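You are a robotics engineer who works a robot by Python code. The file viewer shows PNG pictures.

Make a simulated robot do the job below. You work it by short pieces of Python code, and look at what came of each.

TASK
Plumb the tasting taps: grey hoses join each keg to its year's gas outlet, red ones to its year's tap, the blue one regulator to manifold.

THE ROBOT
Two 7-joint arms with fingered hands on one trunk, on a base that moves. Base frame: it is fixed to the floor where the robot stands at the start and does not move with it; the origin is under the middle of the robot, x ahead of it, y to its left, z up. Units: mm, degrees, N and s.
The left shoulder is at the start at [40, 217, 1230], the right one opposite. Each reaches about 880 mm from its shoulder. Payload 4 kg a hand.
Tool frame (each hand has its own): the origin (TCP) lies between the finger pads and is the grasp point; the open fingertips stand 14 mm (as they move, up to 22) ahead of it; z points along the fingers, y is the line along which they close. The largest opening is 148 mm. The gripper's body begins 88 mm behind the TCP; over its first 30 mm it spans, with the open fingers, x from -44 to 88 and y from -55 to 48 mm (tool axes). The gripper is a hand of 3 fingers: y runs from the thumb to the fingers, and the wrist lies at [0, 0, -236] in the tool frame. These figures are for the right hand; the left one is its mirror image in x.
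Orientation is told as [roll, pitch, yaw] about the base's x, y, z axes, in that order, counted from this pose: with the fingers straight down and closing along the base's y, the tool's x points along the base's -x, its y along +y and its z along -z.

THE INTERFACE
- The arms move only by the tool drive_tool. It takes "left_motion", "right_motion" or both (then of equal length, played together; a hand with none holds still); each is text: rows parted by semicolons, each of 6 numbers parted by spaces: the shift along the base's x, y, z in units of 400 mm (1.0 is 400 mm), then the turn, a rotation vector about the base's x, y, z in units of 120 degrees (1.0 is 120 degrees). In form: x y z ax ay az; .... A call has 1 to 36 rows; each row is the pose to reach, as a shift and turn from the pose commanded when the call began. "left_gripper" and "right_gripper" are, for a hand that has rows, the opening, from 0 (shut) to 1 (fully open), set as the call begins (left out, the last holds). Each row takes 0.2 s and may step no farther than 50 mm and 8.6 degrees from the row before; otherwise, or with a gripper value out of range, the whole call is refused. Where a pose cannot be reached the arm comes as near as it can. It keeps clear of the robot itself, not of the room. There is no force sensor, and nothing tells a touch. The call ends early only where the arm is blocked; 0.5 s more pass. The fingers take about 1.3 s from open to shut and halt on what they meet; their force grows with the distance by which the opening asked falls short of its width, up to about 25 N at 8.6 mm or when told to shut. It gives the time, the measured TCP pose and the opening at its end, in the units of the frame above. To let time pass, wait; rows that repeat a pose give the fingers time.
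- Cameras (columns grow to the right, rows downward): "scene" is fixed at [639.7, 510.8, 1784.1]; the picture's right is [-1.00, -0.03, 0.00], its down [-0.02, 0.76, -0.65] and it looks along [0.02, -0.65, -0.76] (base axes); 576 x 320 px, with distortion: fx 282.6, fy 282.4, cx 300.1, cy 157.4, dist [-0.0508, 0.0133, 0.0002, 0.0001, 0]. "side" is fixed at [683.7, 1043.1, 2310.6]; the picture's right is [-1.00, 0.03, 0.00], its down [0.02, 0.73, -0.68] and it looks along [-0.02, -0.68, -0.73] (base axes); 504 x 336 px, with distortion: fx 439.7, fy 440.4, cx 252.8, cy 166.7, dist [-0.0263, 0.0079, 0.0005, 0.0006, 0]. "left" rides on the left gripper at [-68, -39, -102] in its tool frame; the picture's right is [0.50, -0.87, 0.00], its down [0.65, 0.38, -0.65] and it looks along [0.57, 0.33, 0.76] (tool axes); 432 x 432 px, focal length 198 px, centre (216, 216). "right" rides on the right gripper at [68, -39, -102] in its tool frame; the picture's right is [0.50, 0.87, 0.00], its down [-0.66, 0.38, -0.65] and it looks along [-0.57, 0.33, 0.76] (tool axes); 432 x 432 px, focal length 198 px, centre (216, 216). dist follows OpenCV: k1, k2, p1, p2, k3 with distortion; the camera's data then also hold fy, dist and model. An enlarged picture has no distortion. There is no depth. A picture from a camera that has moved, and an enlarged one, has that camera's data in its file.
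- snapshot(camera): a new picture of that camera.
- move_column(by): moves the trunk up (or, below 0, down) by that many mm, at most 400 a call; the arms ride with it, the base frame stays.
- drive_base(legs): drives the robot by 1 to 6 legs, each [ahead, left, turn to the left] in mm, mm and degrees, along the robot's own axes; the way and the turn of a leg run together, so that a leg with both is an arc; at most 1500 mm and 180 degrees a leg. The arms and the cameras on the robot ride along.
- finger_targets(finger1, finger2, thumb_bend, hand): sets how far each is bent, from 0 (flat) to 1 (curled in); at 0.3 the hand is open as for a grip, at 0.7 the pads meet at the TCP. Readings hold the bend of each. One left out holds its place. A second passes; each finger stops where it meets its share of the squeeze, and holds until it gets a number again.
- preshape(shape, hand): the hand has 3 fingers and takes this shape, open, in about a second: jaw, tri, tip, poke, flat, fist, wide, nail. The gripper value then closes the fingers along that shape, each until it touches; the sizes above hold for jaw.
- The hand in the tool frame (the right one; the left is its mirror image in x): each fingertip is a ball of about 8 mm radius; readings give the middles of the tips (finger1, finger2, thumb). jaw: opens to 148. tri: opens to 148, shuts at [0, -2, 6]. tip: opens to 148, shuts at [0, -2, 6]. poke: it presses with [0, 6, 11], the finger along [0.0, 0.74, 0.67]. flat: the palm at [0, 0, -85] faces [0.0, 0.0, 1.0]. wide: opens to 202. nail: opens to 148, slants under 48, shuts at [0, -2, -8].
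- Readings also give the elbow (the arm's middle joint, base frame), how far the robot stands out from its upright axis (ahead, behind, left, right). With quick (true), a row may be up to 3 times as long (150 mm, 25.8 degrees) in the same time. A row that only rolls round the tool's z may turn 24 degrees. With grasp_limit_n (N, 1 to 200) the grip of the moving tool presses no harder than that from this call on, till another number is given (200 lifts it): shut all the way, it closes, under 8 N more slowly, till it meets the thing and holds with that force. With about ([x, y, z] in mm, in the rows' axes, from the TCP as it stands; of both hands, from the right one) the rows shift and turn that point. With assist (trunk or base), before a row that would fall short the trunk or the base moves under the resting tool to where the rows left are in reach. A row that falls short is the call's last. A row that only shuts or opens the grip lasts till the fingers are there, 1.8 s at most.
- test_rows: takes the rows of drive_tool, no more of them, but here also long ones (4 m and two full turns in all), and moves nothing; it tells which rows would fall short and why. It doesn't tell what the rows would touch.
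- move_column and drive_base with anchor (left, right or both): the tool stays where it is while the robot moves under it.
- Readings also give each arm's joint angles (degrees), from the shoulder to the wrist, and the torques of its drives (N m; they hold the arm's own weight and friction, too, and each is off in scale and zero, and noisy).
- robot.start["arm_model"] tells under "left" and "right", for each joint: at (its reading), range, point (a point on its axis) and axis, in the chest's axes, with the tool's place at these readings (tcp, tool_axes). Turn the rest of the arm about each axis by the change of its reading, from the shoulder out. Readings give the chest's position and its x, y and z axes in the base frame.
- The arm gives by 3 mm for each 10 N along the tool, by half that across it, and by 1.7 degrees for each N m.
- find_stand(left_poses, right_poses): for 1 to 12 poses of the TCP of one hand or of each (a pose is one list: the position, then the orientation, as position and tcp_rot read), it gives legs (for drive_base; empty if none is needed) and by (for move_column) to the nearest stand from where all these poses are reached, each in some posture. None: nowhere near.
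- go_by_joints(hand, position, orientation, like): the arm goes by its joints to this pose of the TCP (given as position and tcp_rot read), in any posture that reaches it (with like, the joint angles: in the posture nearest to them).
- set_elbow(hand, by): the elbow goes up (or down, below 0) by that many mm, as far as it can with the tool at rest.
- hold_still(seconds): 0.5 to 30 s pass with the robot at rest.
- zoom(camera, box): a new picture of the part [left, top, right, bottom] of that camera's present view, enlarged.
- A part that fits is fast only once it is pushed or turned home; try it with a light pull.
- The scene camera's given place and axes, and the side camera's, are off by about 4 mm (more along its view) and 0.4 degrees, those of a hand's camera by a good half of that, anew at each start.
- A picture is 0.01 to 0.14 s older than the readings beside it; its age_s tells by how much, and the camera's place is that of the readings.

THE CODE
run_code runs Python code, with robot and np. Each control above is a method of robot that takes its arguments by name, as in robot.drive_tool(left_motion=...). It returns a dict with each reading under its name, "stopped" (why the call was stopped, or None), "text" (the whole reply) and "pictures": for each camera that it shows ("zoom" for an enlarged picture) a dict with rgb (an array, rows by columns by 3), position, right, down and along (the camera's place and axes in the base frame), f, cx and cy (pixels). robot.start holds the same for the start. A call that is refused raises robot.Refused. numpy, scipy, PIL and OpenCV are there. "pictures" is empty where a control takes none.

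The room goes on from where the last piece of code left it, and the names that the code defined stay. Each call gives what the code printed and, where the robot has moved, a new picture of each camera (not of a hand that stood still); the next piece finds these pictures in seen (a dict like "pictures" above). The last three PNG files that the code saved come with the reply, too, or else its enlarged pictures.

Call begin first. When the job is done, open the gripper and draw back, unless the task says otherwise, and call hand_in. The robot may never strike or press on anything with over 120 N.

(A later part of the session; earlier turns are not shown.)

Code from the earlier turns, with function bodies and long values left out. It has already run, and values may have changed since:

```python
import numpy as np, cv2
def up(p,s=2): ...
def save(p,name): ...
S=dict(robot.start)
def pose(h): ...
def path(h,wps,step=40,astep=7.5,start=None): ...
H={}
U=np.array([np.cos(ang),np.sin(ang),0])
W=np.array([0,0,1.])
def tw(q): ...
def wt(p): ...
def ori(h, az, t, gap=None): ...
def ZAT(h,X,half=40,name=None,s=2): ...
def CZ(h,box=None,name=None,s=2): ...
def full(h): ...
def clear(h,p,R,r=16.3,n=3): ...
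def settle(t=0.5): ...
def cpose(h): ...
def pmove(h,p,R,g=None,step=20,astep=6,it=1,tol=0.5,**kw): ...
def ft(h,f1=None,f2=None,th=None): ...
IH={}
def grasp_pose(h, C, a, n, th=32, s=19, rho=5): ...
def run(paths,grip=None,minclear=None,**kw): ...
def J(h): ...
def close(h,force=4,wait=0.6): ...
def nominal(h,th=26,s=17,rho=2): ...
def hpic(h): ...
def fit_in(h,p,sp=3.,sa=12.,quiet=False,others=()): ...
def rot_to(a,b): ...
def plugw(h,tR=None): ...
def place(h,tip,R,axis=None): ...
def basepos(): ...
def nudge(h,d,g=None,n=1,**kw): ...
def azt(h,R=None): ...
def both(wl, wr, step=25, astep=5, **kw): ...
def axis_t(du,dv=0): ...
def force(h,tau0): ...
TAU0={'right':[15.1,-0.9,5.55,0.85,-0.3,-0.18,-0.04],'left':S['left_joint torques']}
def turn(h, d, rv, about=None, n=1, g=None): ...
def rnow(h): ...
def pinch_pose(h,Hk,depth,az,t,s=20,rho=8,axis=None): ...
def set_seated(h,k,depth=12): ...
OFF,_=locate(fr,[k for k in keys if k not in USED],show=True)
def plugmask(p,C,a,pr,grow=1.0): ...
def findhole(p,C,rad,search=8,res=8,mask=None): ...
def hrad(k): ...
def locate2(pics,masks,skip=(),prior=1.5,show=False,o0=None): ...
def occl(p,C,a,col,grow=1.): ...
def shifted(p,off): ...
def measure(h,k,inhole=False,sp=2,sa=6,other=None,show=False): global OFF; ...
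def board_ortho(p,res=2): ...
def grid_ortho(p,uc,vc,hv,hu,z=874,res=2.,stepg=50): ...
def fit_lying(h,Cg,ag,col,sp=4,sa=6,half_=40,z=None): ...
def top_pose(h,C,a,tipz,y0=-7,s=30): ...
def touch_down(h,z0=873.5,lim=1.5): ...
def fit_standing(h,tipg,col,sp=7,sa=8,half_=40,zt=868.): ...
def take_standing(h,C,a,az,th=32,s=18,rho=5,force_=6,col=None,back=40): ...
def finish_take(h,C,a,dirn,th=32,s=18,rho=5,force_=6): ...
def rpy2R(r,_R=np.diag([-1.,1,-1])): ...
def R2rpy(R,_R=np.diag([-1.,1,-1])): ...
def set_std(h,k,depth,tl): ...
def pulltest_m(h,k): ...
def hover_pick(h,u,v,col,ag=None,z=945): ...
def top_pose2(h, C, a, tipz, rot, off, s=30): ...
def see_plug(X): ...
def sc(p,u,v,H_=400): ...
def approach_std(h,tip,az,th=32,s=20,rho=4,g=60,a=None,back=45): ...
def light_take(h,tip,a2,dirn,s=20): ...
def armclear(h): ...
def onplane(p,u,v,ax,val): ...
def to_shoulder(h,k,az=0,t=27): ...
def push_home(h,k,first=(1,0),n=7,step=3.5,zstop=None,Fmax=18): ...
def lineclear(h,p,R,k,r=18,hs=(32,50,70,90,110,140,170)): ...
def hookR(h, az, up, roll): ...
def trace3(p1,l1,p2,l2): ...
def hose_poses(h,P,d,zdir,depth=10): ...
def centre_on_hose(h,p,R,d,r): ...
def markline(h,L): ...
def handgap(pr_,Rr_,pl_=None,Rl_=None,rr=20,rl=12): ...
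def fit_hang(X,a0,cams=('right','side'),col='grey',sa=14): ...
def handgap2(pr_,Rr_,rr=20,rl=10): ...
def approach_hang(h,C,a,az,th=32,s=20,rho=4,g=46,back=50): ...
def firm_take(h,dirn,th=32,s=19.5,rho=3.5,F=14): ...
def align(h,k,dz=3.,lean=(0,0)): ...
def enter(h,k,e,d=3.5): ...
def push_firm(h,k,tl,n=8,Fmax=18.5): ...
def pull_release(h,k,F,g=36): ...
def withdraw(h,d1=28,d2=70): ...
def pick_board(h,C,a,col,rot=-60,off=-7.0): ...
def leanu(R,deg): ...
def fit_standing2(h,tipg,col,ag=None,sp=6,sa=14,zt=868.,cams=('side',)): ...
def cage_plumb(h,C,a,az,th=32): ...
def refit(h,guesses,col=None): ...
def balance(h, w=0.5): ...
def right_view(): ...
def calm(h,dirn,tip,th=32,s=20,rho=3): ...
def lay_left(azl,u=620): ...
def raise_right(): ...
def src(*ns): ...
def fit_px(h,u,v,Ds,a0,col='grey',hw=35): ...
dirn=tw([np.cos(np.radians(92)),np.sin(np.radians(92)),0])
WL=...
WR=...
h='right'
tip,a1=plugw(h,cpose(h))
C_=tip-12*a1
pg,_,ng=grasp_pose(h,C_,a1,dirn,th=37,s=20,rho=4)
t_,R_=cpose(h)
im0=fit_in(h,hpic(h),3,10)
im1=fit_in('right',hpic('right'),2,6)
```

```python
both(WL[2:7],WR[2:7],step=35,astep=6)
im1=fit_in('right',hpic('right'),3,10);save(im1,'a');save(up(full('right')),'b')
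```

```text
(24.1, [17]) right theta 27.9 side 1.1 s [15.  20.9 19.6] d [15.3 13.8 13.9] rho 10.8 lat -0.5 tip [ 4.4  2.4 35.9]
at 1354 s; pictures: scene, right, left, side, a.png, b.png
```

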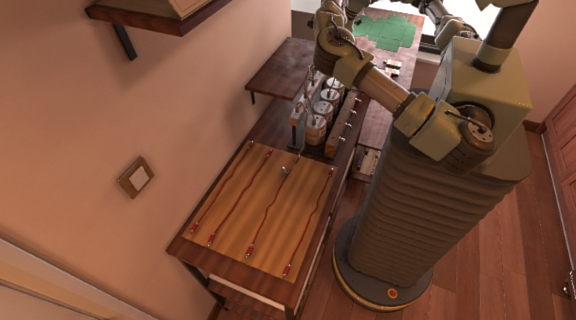

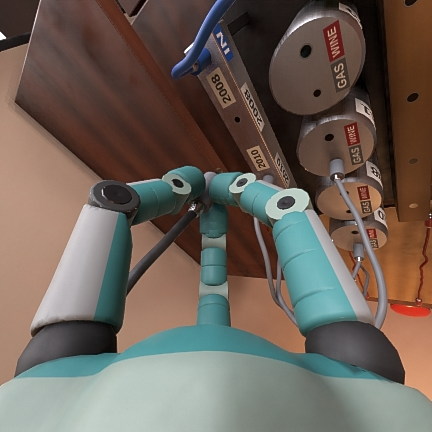

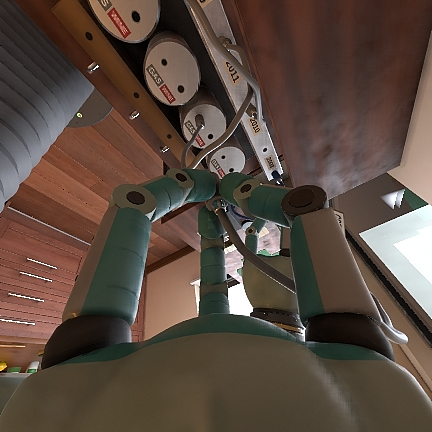

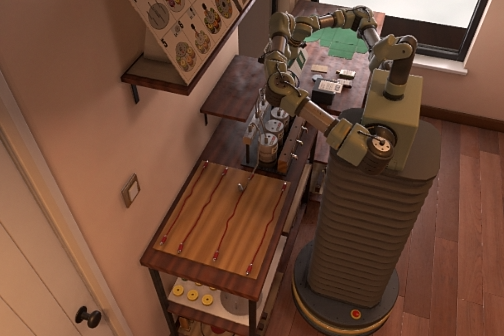

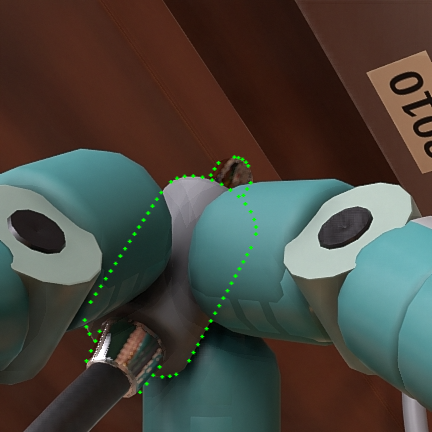

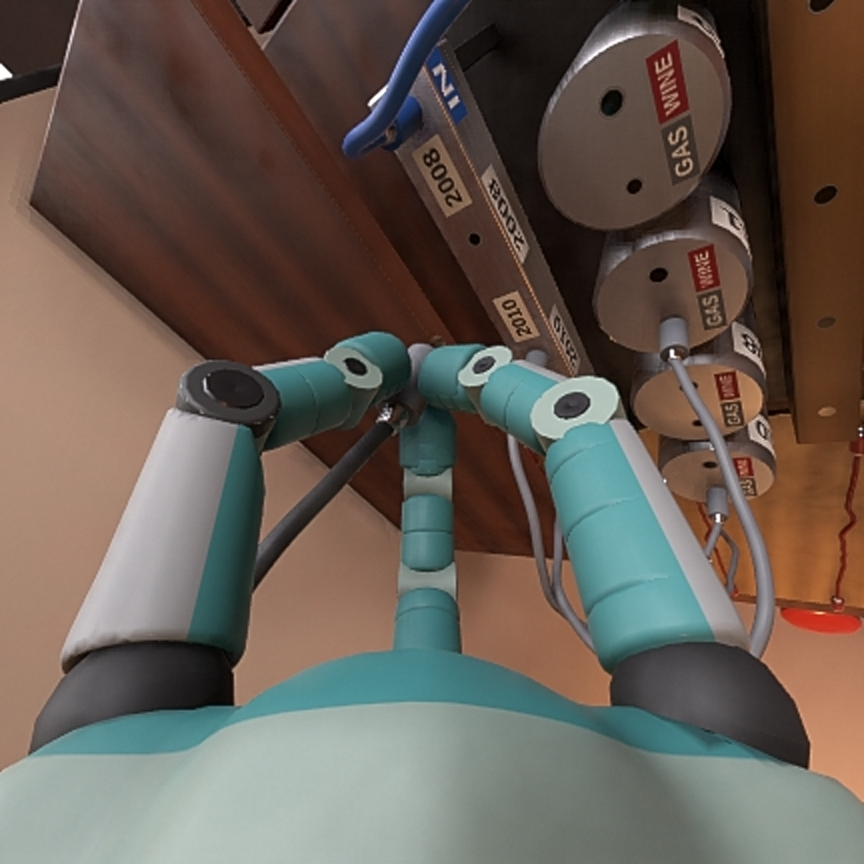

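```python
h='right';k='M3'
p_,R_=place(h,H[k]+W*12,ori(h,-3,27),axis_t(0));print(wt(p_),azt(h,R_),clear(h,p_,R_,r=16),clear(h,p_-W*20,R_,r=16))
both([WL[7],WL[7]],[(p_+tw([-8,0,35]),R_),(p_,R_)],step=20,astep=4)
TAU0[h]=S[h+'_joint torques'];e,tl,im=measure(h,k);save(im,'a')
```

```text
[ 728.77644276 -385.18684501 1081.22519474] (np.float64(-3.6), np.float64(27.9), np.float64(1.3)) [('shelf', 7.5), ('man', 25.4), ('keg3', 51.7)] [('man', 6.0), ('shelf', 7.8), ('keg3', 32.6)]
t 1356 (24.1, [20]) tip-hole [-2.7 -0.6  8.5] tilt [1.1 0.5] off [ 1.  -0.   0.2] 4 True tcp [ 724.8 -386.4 1078.1] F [0. 0. 0.]
right theta 26.9 side 1.0 s [15.8 21.4 20.1] d [16.  13.6 14.3] rho 11.5 lat -0.9 tip [ 3.5  2.3 36.9]
at 1356 s; pictures: scene, right, left, side, a.png
```

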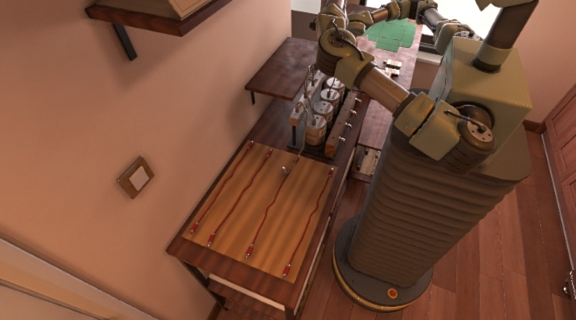

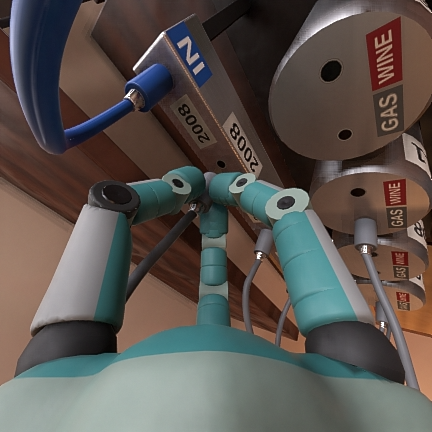

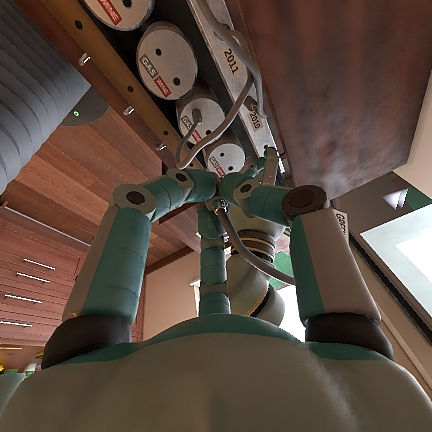

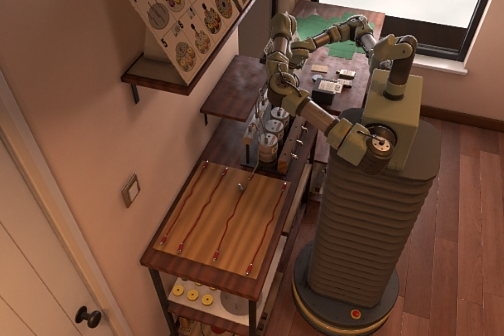

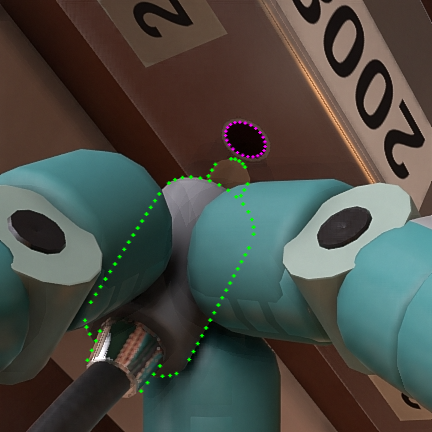

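```python
nudge(h,tw([-e[0],-e[1],-e[2]+2.5]),n=2);e,tl,im1=measure(h,k,sa=5)
e,tl,im2=enter(h,k,e,d=4.5);save(np.hstack([im1,im2]),'a')
```

```text
t 1357 (25.5, [21]) tip-hole [ 1.2 -0.1  2.1] tilt [1.1 0.4] off [-0.3  0.9  0.1] 3 False tcp [ 729.  -385.8 1071.6] F [-1.2 -0.7  1.1]
right theta 26.8 side 1.0 s [15.6 21.2 19.9] d [15.8 13.6 14.2] rho 11.2 lat -0.8 tip [ 3.6  2.3 36.7]
t 1359 (25.0, [20]) tip-hole [ 0.2 -0.1 -2. ] tilt [1.8 0.5] off [0.6 0.2 0.9] 3 False tcp [ 728.2 -385.5 1067. ] F [-0.5 -0.4  1.4]
right theta 26.2 side 0.8 s [15.3 20.7 19.5] d [15.2 13.8 13.7] rho 10.5 lat -0.4 tip [ 3.7  2.  36.1]
at 1359 s; pictures: scene, right, side, a.png
```

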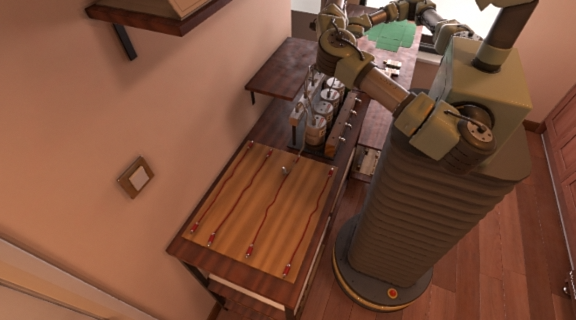

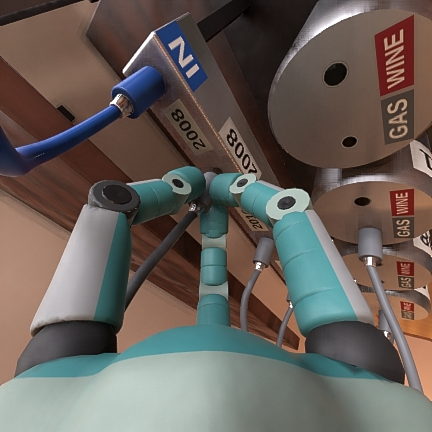

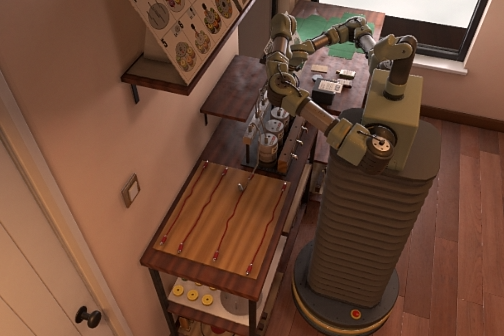

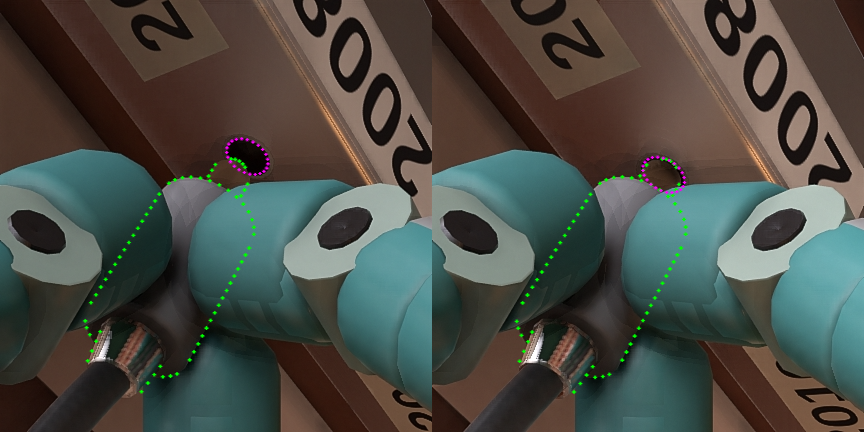

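```python
nudge(h,tw([0.4,0,-3]));e,tl,im1=measure(h,k,True,sp=2,sa=5)
nudge(h,tw([0.4,0,-2.5]));e,tl,im2=measure(h,k,True,sp=2,sa=5);save(np.hstack([im1,im2]),'a');print(S['right_fingertips'])
```

```text
t 1360 (21.8, [18]) tip-hole [ 0.3 -0.1 -4.7] tilt [ 2.9 -0.7] off [0.5 0.6 0. ] 3 False tcp [ 727.4 -385.  1063.9] F [-0.3 -1.   3.6]
right theta 25.0 side 2.1 s [15.3 20.8 18.9] d [15.6 13.7 13.9] rho 10.8 lat -0.6 tip [ 3.2  1.1 36.2]
t 1361 (21.3, [15]) tip-hole [ 0.2 -0.  -4.7] tilt [ 1.7 -0. ] off [ 0.6 -0.8 -1.8] 3 False tcp [ 727.9 -385.2 1063.8] F [-2.1 -1.   6.5]
right theta 26.4 side 1.4 s [14.7 20.3 18.8] d [15.5 13.8 13.9] rho 10.9 lat -0.5 tip [ 3.5  1.7 35.7]
[[4.6, 3.8, 4.9], [-13.0, 8.4, 5.4], [0.3, -14.9, 6.4]]
at 1361 s; pictures: scene, right, side, a.png
```

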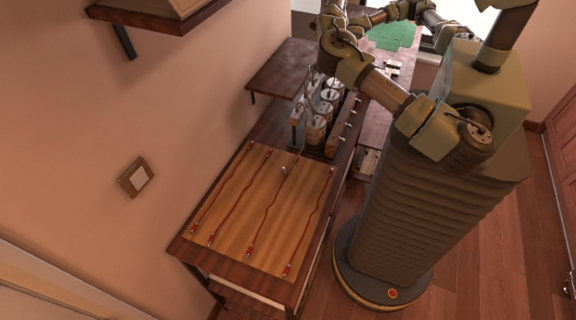

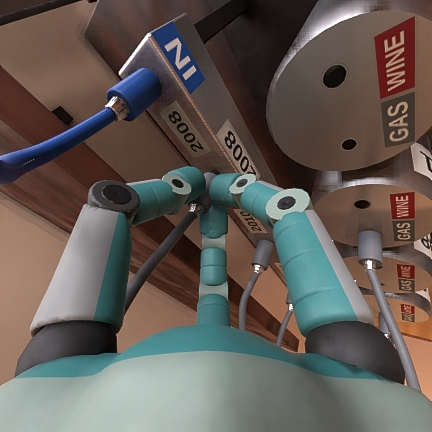

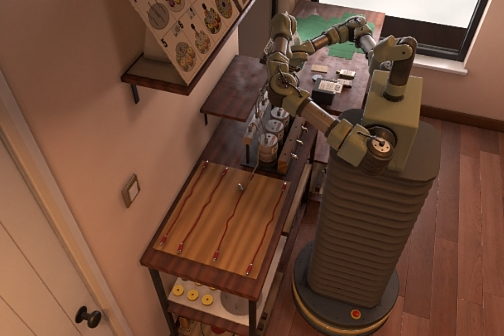

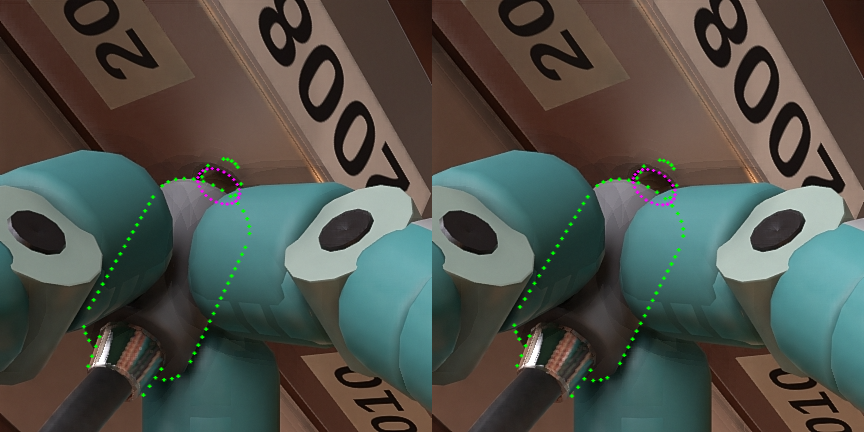

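```python
close(h,16,0);ims=[]
for i in range(3):
    nudge(h,tw([0.5,0.2,-3]));e,tl,im=measure(h,k,True,sp=2,sa=5);ims.append(im);F_=force(h,TAU0[h])[2];print(S['right_fingertips'])
    if F_>16 or abs(tl).max()>7:break
save(np.hstack(ims),'a')
```

```text
gap 10.3 [[0.2, -0.6, 1.3], [-7.8, 5.8, 4.3], [0.3, -11.2, 4.1]]
t 1362 (10.3, [6]) tip-hole [-0.1  0.3 -8. ] tilt [-0.9  2. ] off [-0.2 -1.2  0.9] 3 False tcp [ 728.2 -385.  1059.1] F [-1.1  0.9  2.2]
right theta 28.9 side -0.5 s [15.9 16.8 18.9] d [12.3 13.  11.7] rho 11.9 lat 0.5 tip [ 3.2  1.6 34.2]
[[1.2, -0.2, 3.8], [-7.5, 6.8, 4.9], [0.1, -12.0, 4.3]]
t 1364 (9.6, [9]) tip-hole [-0.9  0.  -8.9] tilt [-5.4  0.1] off [ 0.6  0.1 -0.1] 3 False tcp [ 728.3 -384.7 1055.9] F [-3.3 -0.   3.8]
right theta 33.4 side 1.7 s [13.8 14.4 15.8] d [13.9 13.6 12.9] rho 13.8 lat -0.1 tip [ 3.2  1.  31.9]
[[1.0, -0.3, 2.7], [-7.5, 6.8, 4.9], [0.1, -12.0, 4.3]]
t 1365 (9.0, [6]) tip-hole [ -1.2   0.2 -14.6] tilt [-4.7  0.8] off [ 0.3  0.5 -0.1] 3 False tcp [ 728.7 -385.2 1051.7] F [-2.8 -0.5  2.6]
right theta 32.5 side 1.0 s [17.1 15.8 17.6] d [11.6 13.  12.6] rho 12.5 lat -0.4 tip [ 4.1  2.2 32.9]
[[-0.6, -1.5, 2.1], [-6.2, 6.7, 4.3], [0.1, -12.0, 4.3]]
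at 1365 s; pictures: scene, right, side, a.png
```

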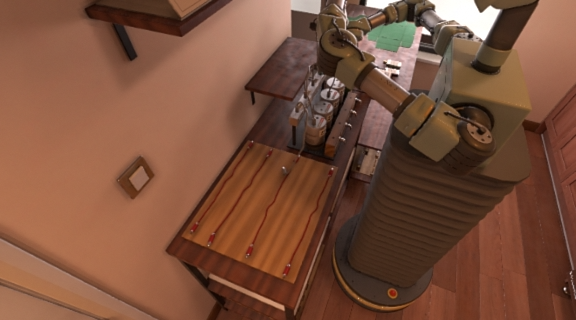

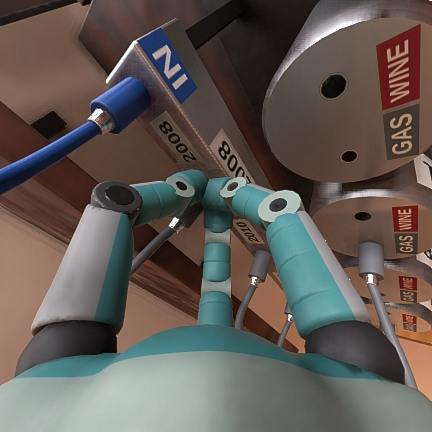

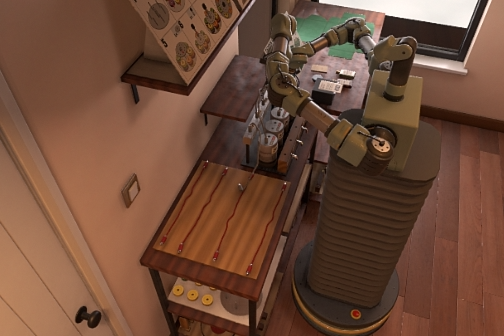

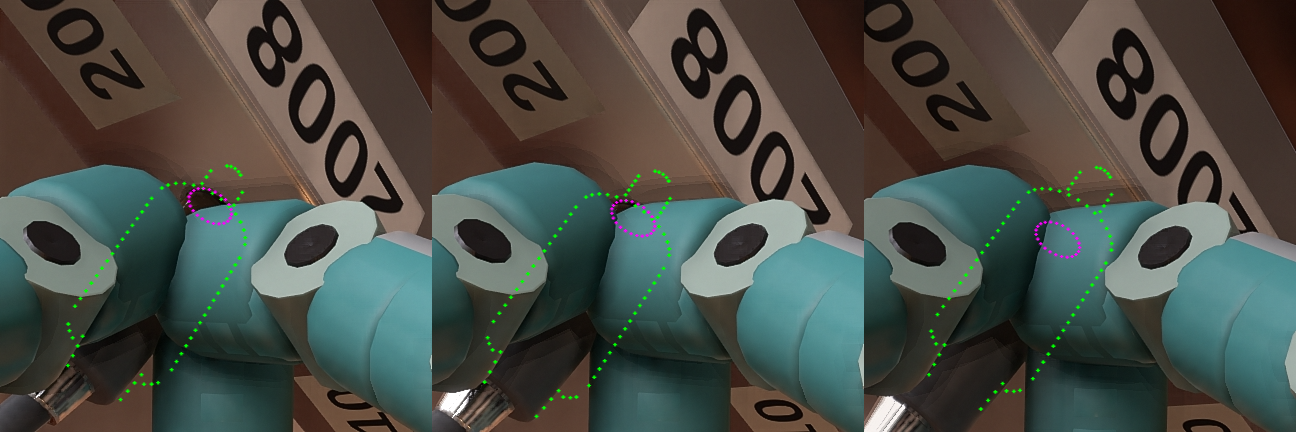

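```python
X=H['M3']+W*20
pr_=CZ('right',[130,150,250,290],None,s=1);pl_=ZAT('left',X,22,None,s=1);pd_=ZAT('side',X,16,None,s=1);ps_=ZAT('scene',X,14,None,s=1)
save(up(pr_),'a');save(up(pl_),'b');save(np.hstack([cv2.resize(p['rgb'],(p['rgb'].shape[1]*400//p['rgb'].shape[0],400)) for p in (pd_,ps_)]),'c')
```

```text
at 1365 s; pictures: a.png, b.png, c.png
```

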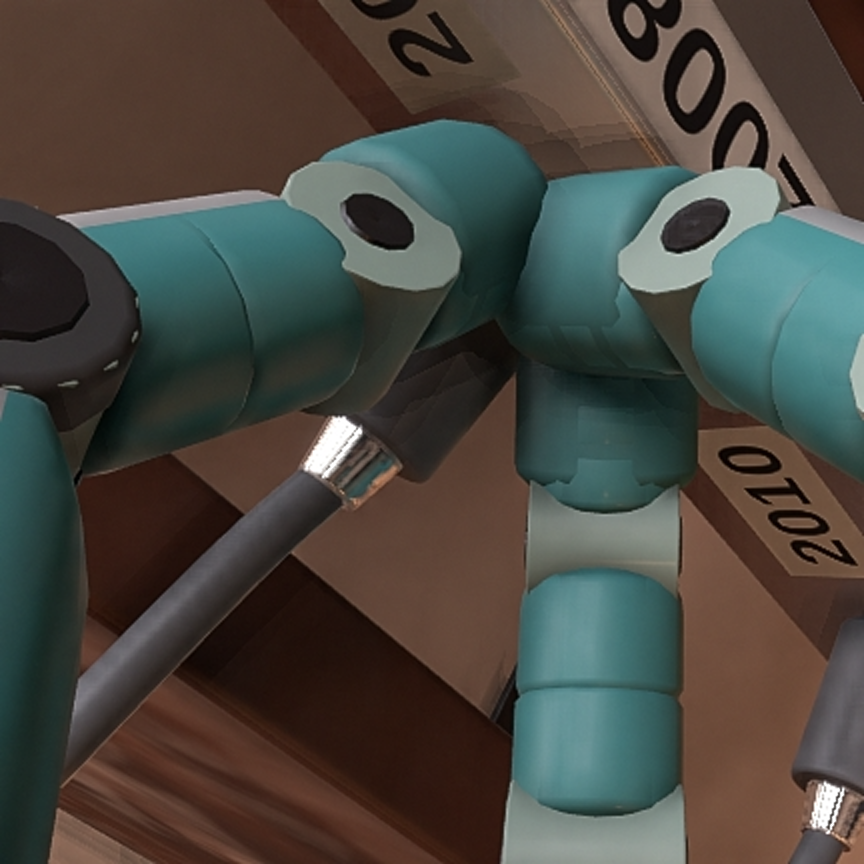

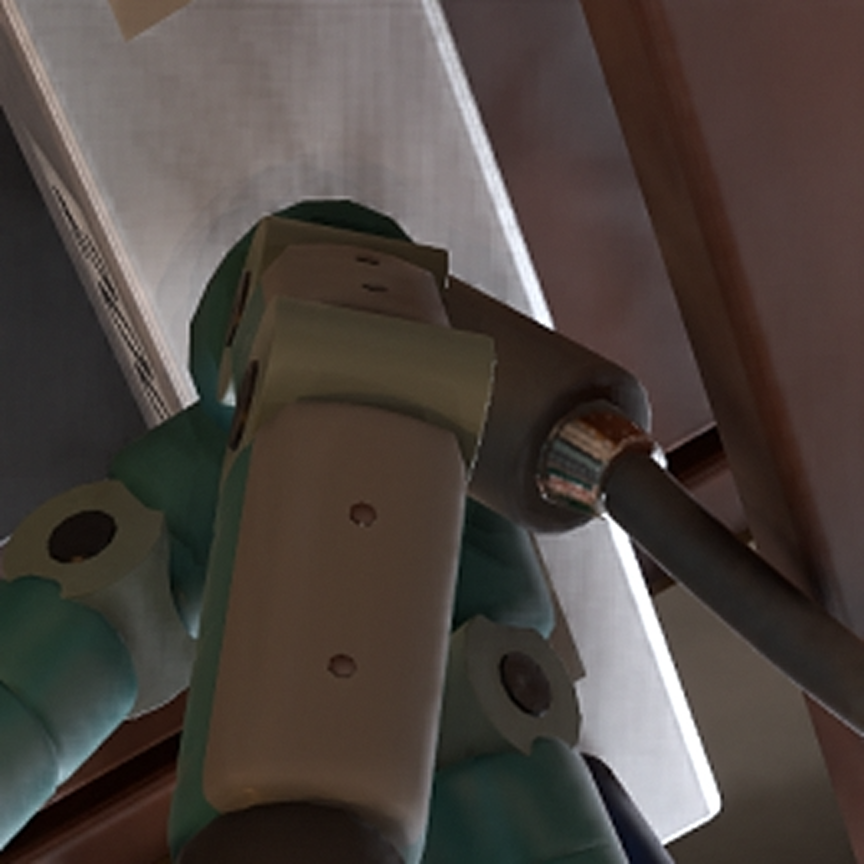

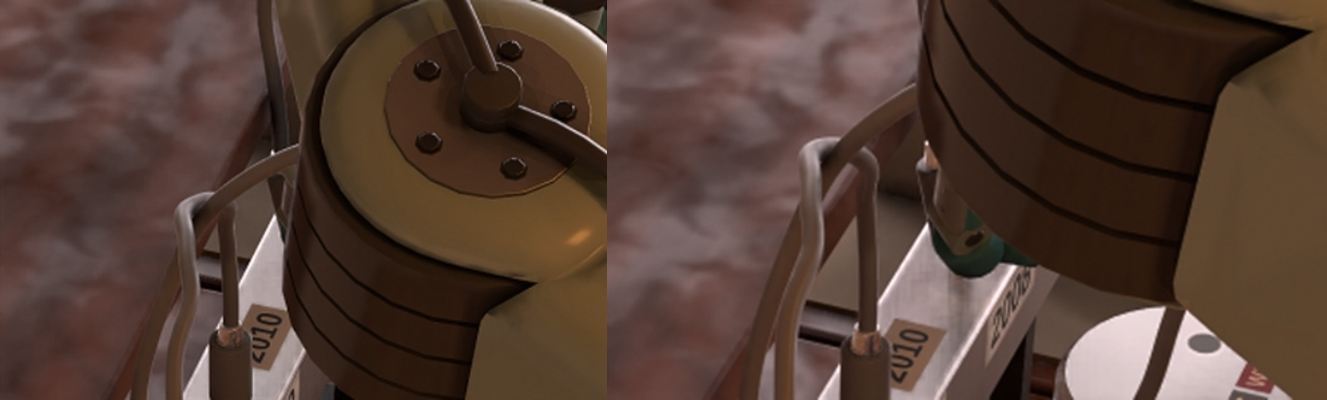

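```python
nudge(h,tw([-8,0,4]),n=2);nudge(h,tw([-4,0,4]),g=30/148,grasp_limit_n=6);settle(0.8)
pr_=CZ('right',[150,120,260,250],None,s=1);pl_=ZAT('left',X,22,None,s=1)
save(up(pr_),'a');save(up(pl_),'b');print(wt(cpose(h)[0]))
```

```text
[ 717.27832679 -384.01958089 1060.96521934]
at 1368 s; pictures: scene, right, side, a.png, b.png
```

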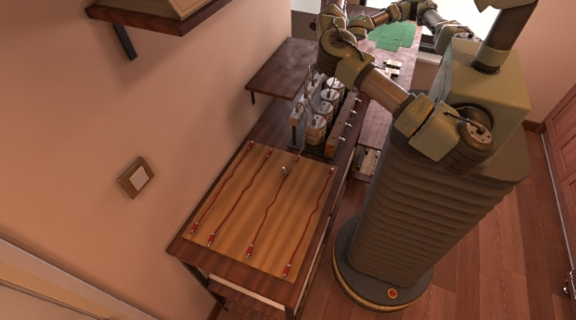

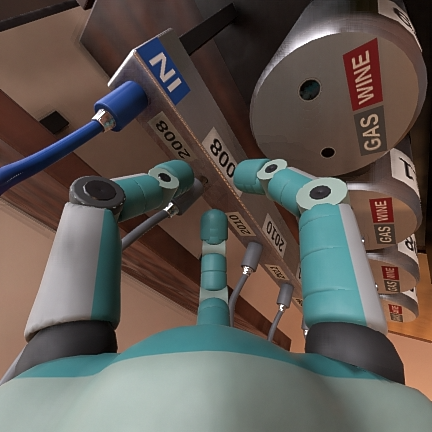

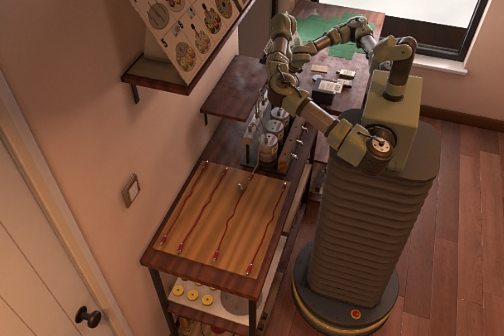

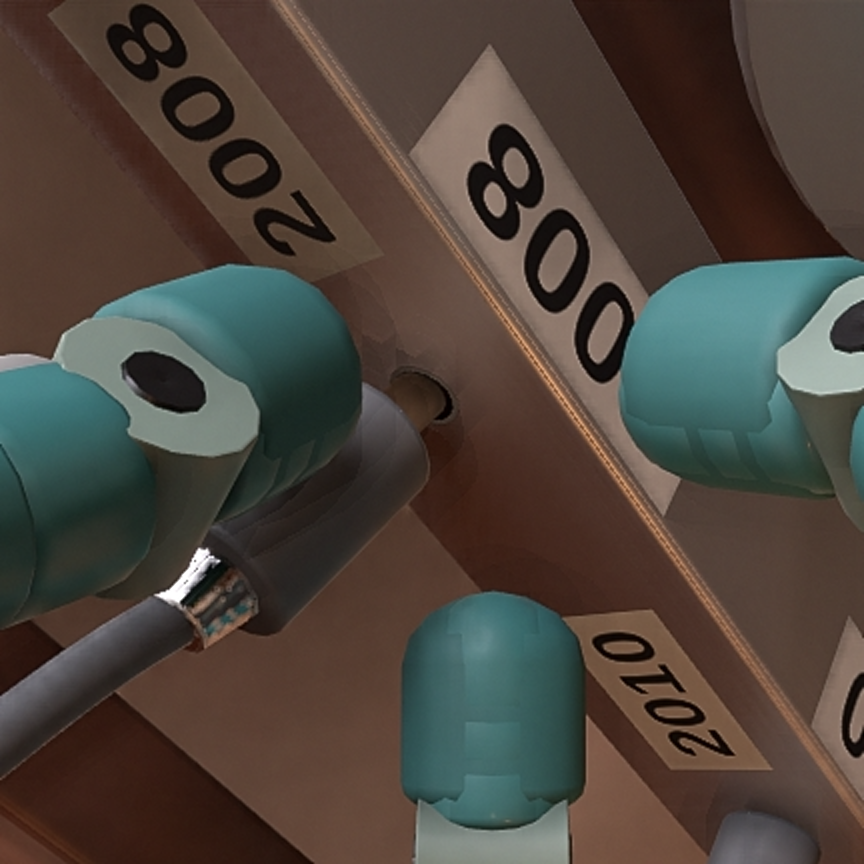

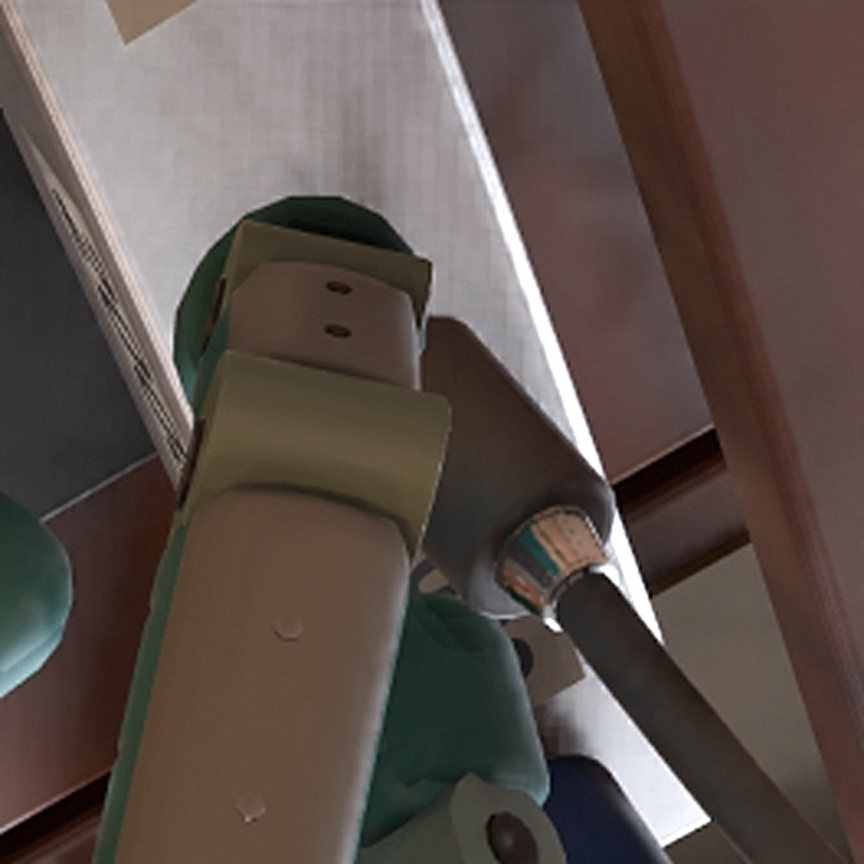

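```python
t_,R_=cpose(h);a1=axis_t(-6,4);IH[h]=(R_.T@(H[k]+OFF-a1*8-t_),R_.T@a1)
e,tl,im=measure(h,k,True,sp=2,sa=8);save(im,'a')
tip,a1=plugw(h,cpose(h));C_=tip-12*a1
for rho in (3,5,7):
    pp_,Rp=pinch_pose(h,H[k]+OFF,-e[2],-2,27,s=21,rho=rho,axis=a1);print(rho,wt(pp_).round(1),clear(h,pp_,Rp,r=20),clear(h,pp_,Rp,r=16))
```

```text
t 1368 (27.8, [34]) tip-hole [-0.3  0.4 -2.8] tilt [-6.4 10.8] off [0.3 0.7 0.6] 1 False tcp [ 716.9 -384.8 1060.4] F [-0.5  0.1  1.3]
right theta 34.9 side -8.8 s [-4.7 11.4 17.7] d [42.5 26.1 21.3] rho 28.9 lat 5.4 tip [-7.1 -3.7 36. ]
3 [ 739.4 -390.  1069.2] [('shelf', -4.3), ('man', 11.2), ('keg3', 41.0)] [('shelf', -3.2), ('man', 13.0), ('keg3', 43.5)]
5 [ 737.6 -389.9 1068.2] [('shelf', -2.5), ('man', 10.3), ('keg3', 39.5)] [('shelf', -1.4), ('man', 12.1), ('keg3', 42.1)]
7 [ 735.8 -389.9 1067.3] [('shelf', -0.8), ('man', 9.6), ('keg3', 38.0)] [('shelf', 0.4), ('man', 11.2), ('keg3', 40.6)]
at 1368 s; pictures: a.png
```

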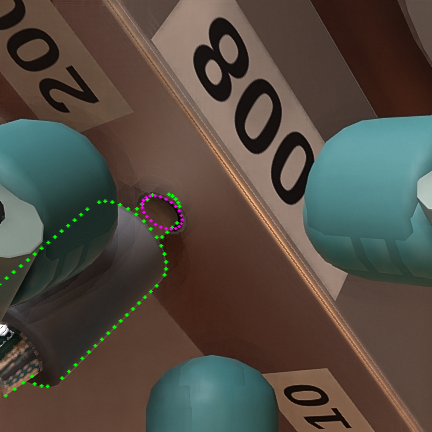

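```python
Hk=H[k]+OFF
for tt in (27,31,34):
  for az_ in (-2,0,2):
    pp_,Rp=pinch_pose(h,Hk,3,az_,tt,s=20,rho=5,axis=a1);print(tt,az_,wt(pp_).round(1),clear(h,pp_,Rp,r=19,n=2))
pp_,Rp=pinch_pose(h,Hk,3,0,31,s=20,rho=10,axis=a1);print(clear(h,pp_,Rp,r=24))
pmove(h,pp_+tw([-10,0,0]),Rp,step=5,astep=2,it=0);pmove(h,pp_,Rp,step=4,it=0)
t_,R_=cpose(h);IH[h]=(R_.T@(C_-t_),R_.T@a1);e,tl,im=measure(h,k,True,sp=2,sa=8);save(im,'a');print(S['right_fingertips'])
```

```text
27 -2 [ 737.5 -389.7 1067.1] [('shelf', -2.1), ('man', 9.6)]
27 0 [ 737.5 -390.  1067.1] [('shelf', -1.1), ('man', 9.6)]
27 2 [ 737.5 -390.2 1067.1] [('shelf', -2.1), ('man', 9.6)]
31 -2 [ 737.3 -389.7 1066.6] [('shelf', -0.7), ('man', 8.2)]
31 0 [ 737.3 -390.  1066.6] [('shelf', 0.3), ('man', 8.2)]
31 2 [ 737.3 -390.2 1066.6] [('shelf', -0.7), ('man', 8.2)]
34 -2 [ 737.2 -389.7 1066.2] [('shelf', 0.4), ('man', 7.1)]
34 0 [ 737.2 -390.  1066.2] [('shelf', 1.4), ('man', 7.1)]
34 2 [ 737.2 -390.2 1066.2] [('shelf', 0.4), ('man', 7.1)]
[('shelf', 3.3), ('man', 5.2), ('keg3', 30.2)]
t 1370 (40.9, [53]) tip-hole [-0.2  0.3 -2.9] tilt [-6.3  9.9] off [ 1.8 -0.4 -1.3] 3 False tcp [ 734.4 -390.1 1063.8] F [-0.3  0.5  0.9]
right theta 37.4 side -9.6 s [ 1.  18.1 24.8] d [24.8 19.1 19. ] rho 8.0 lat 0.2 tip [ 6.8  9.7 30.4]
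[[20.0, 10.9, 5.8], [-19.4, 10.2, 6.3], [-0.1, -22.8, 5.7]]
at 1370 s; pictures: scene, right, side, a.png
```

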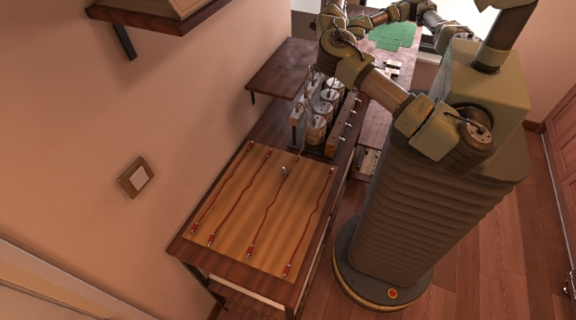

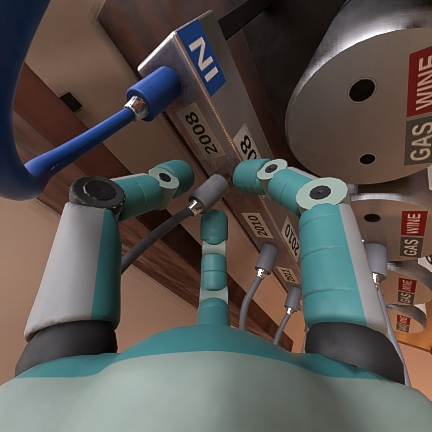

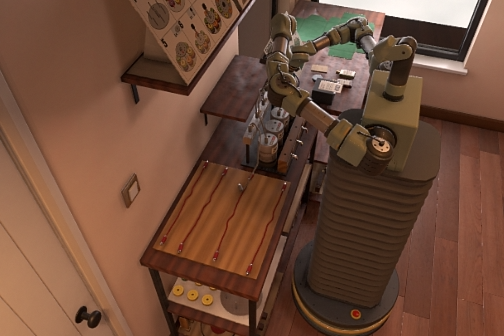

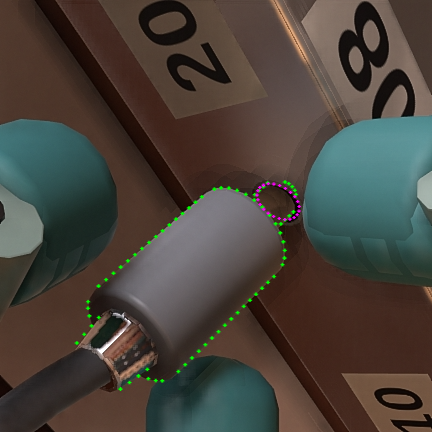

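```python
nudge(h,tw([2.2,0,1.0]));ft(h,.635,.645,.645);e,tl,im1=measure(h,k,True,sp=2,sa=8)
nudge(h,tw([0,3.5,0]),n=2);ft(h,.645,.655,.655);e,tl,im2=measure(h,k,True,sp=2,sa=8);save(np.hstack([im1,im2]),'a')
```

```text
None [0.63, 0.64, 0.64] r [19.9 19.  18.4] [[17.5, 9.4, 5.7], [-16.1, 10.1, 6.2], [-0.7, -18.4, 6.9]]
t 1372 (36.8, [35]) tip-hole [-0.2  0.2 -2.8] tilt [-6.1 10.4] off [ 0.3 -0.5  0.4] 3 False tcp [ 736.2 -390.8 1065.2] F [-0.4  0.5  0.9]
right theta 37.1 side -10.1 s [ 4.5 18.2 23.8] d [20.9 17.  15.5] rho 5.8 lat -0.0 tip [ 8.4 11.2 30.7]
None [0.64, 0.65, 0.65] r [20.4 17.4 16.5] [[18.1, 9.4, 6.5], [-15.6, 7.8, 6.1], [0.5, -16.5, 5.5]]
t 1375 (17.5, [17]) tip-hole [ 0.2  0.7 -5.7] tilt [1.  8.6] off [-0.1  0.3  0.6] 3 False tcp [ 736.3 -387.1 1064.2] F [-0.1  0.5  0.3]
right theta 30.0 side -8.3 s [ 7.4 20.3 24.2] d [18.9 18.4 12.8] rho 1.7 lat 2.1 tip [10.6  8.8 32.5]
at 1375 s; pictures: scene, right, side, a.png
```

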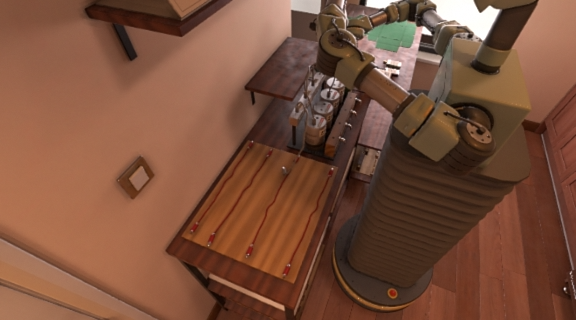

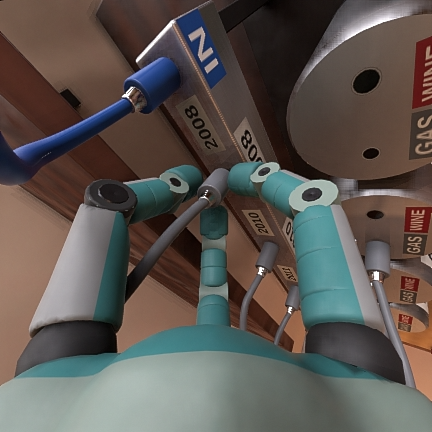

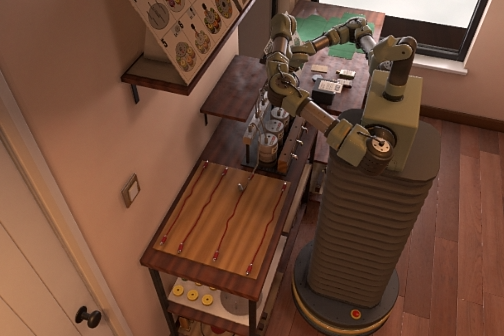

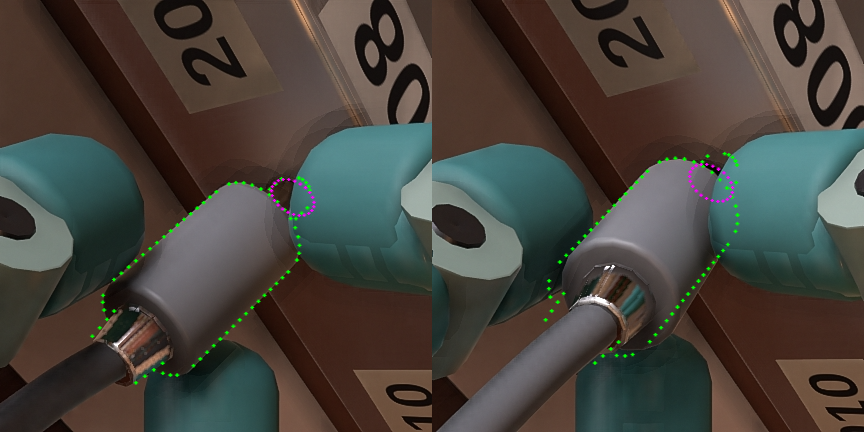

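```python
im=refit(h,[(20,-15,17),(15,-20,17),(25,-10,17),(10,-10,17)]);tip,a1=plugw(h,cpose(h));print(wt(tip-H[k]-OFF).round(1),wt(a1).round(2))
p_=CZ(h,[190,145,250,205],None,s=1);save(np.hstack([im,p_['rgb']]),'a');ZAT('left',X,18,'b',s=1)
```

```text
(28.8, [34]) right theta 14.6 side -13.6 s [ 8.4 12.5 19.4] d [16.  22.9 14.6] rho -3.8 lat 4.0 tip [ 7.8  6.8 30.1]
[ 2.   0.4 -1.9] [ 0.28  0.24 -0.93]
at 1375 s; pictures: a.png, b.png
```

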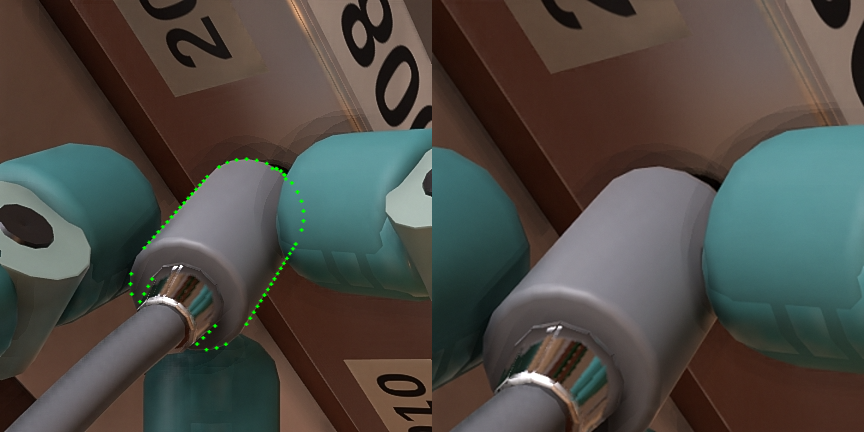

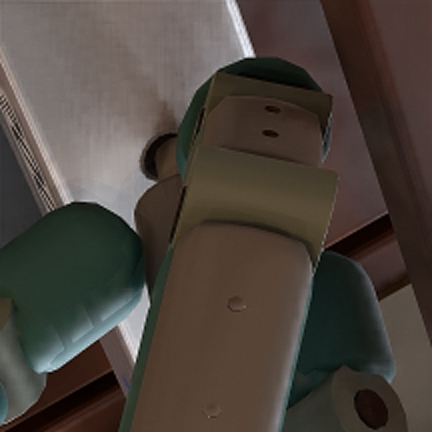

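```python
nudge(h,tw([0,1.8,0]));ft(h,.66,.658,.658)
im1=refit(h,[(20,-8,17),(15,-15,17),(28,-3,17)]);tip,a1=plugw(h,cpose(h));print(wt(tip-H[k]-OFF).round(1),wt(a1).round(2))
save(np.hstack([im1,ZAT('left',X,18,None,s=1)['rgb']]),'a')
```

```text
None [0.66, 0.65, 0.63] r [15.3 17.4 19.3] [[12.9, 8.2, 6.6], [-15.6, 7.8, 6.1], [0.4, -19.3, 4.6]]
(27.4, [30]) right theta 13.7 side -10.3 s [10.1 13.8 20.8] d [15.6 20.9 14.5] rho 0.3 lat 4.2 tip [ 4.8  3.6 31.9]
[ 7.5 -0.2 -2.4] [ 0.29  0.18 -0.94]
at 1377 s; pictures: scene, side, a.png
```

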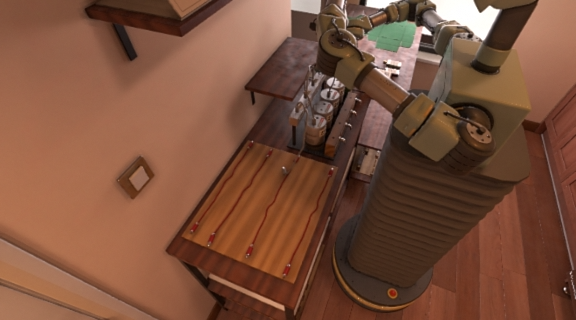

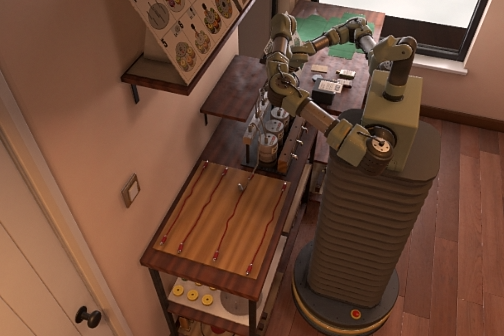

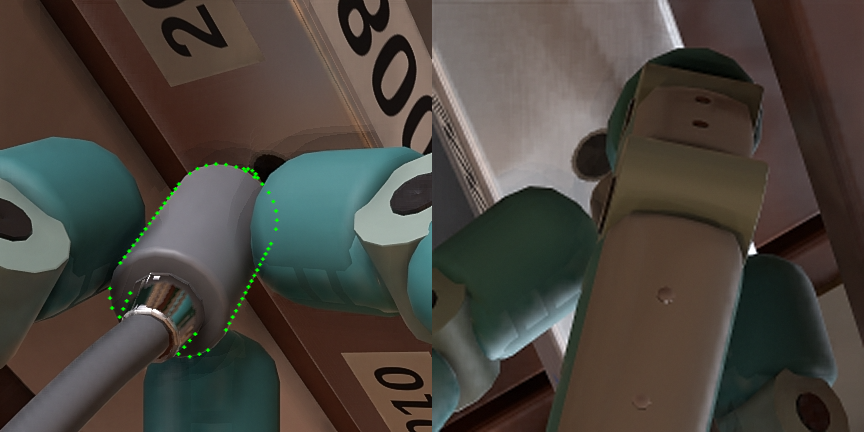

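```python
nudge(h,[0,0,0],grasp_limit_n=14);ft(h,.665,.672,.668);nudge(h,tw([-6,0,7]),n=2)
im1=refit(h,[(14,-8,17),(20,-3,17)])
for du in (0,3,6):
    p_,R_=place(h,H[k]+OFF-W*7,pose(h)[1],axis_t(du));print(du,wt(p_).round(1),tuple(map(float,azt(h,R_))),clear(h,p_,R_,r=15.5))
save(im1,'a')
```

```text
None [0.66, 0.66, 0.65] r [14.4 14.  15.6] [[12.3, 7.5, 5.7], [-11.8, 7.5, 6.0], [-0.2, -15.6, 4.7]]
(27.7, [27]) right theta 5.3 side -5.9 s [12.4 12.8 16.9] d [14.7 14.7 14.3] rho 0.3 lat 0.9 tip [ 0.9  2.5 31.4]
0 [ 740.2 -383.5 1060.1] (1.9, 5.3, -5.9) [('shelf', -12.1), ('man', 9.3), ('keg3', 39.8)]
3 [ 738.6 -383.5 1060. ] (1.7, 8.3, -6.0) [('shelf', -10.2), ('man', 8.4), ('keg3', 38.4)]
6 [ 736.9 -383.5 1059.9] (1.6, 11.3, -6.1) [('shelf', -6.8), ('man', 7.5), ('keg3', 37.1)]
at 1382 s; pictures: scene, right, side, a.png
```

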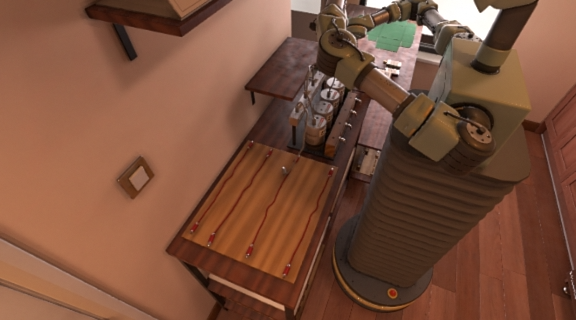

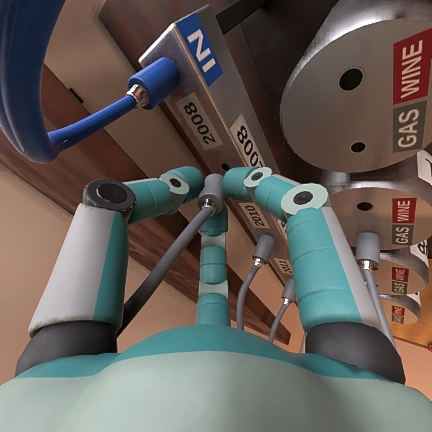

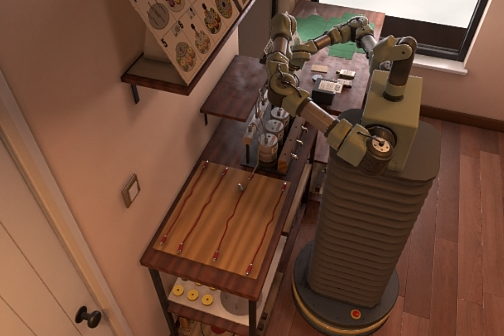

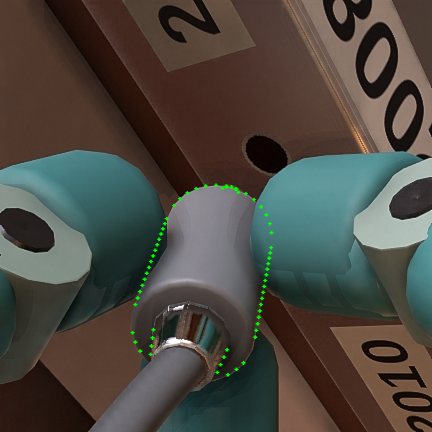

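```python
t_,R_=cpose(h)
pA,_=place(h,tw([714,-350,1046]),R_);pB,_=place(h,tw([716,-350,1029.5]),R_);print(wt(t_),wt(pA),wt(pB),clear(h,pB,R_),clear(h,pB+U*14,R_))
run({h:path(h,[(t_+tw([-10,0,6]),None),(pA,None),(pB,None)],12,5)});cpose(h);TAU0[h]=S[h+'_joint torques'];ims=[]
for i in range(3):
    nudge(h,tw([4,0,0]),n=2);ims.append(fit_in(h,hpic(h),3,10));tip,a1=plugw(h,cpose(h));print(wt(tip).round(1),wt(a1).round(2),force(h,TAU0[h]))
save(np.hstack(ims),'a')
```

```text
[ 729.66522345 -386.26880367 1072.63703884] [ 699.59831038 -351.81937927 1073.93173671] [ 701.59831038 -351.81937927 1057.43173671] [('man', 15.7), ('keg3', 25.5), ('keg2', 33.6)] [('man', 11.8), ('shelf', 23.6), ('keg3', 27.9)]
(27.9, [28]) right theta 5.0 side -5.4 s [12.2 12.5 16.4] d [14.6 14.8 14.3] rho 0.2 lat 1.1 tip [ 1.1  2.1 31.1]
[ 720.7 -348.1 1028.7] [ 0.44  0.1  -0.89] [-0.3  0.5  0.2]
(26.1, [31]) right theta 13.8 side -9.2 s [11.2 15.2 18.7] d [15.9 15.4 15. ] rho -1.6 lat 1.1 tip [ 5.4  6.9 32.2]
[ 719.1 -347.3 1024.1] [ 0.29  0.16 -0.94] [-1.   0.2  0.8]
(26.6, [31]) right theta 23.3 side -17.5 s [10.2 15.2 23. ] d [13.8 15.1 14.5] rho -0.6 lat -0.1 tip [ 5.5 13.2 31. ]
[ 720.  -342.9 1024. ] [ 0.13  0.31 -0.94] [-1.9 -0.1  0.8]
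at 1388 s; pictures: scene, right, side, a.png
```

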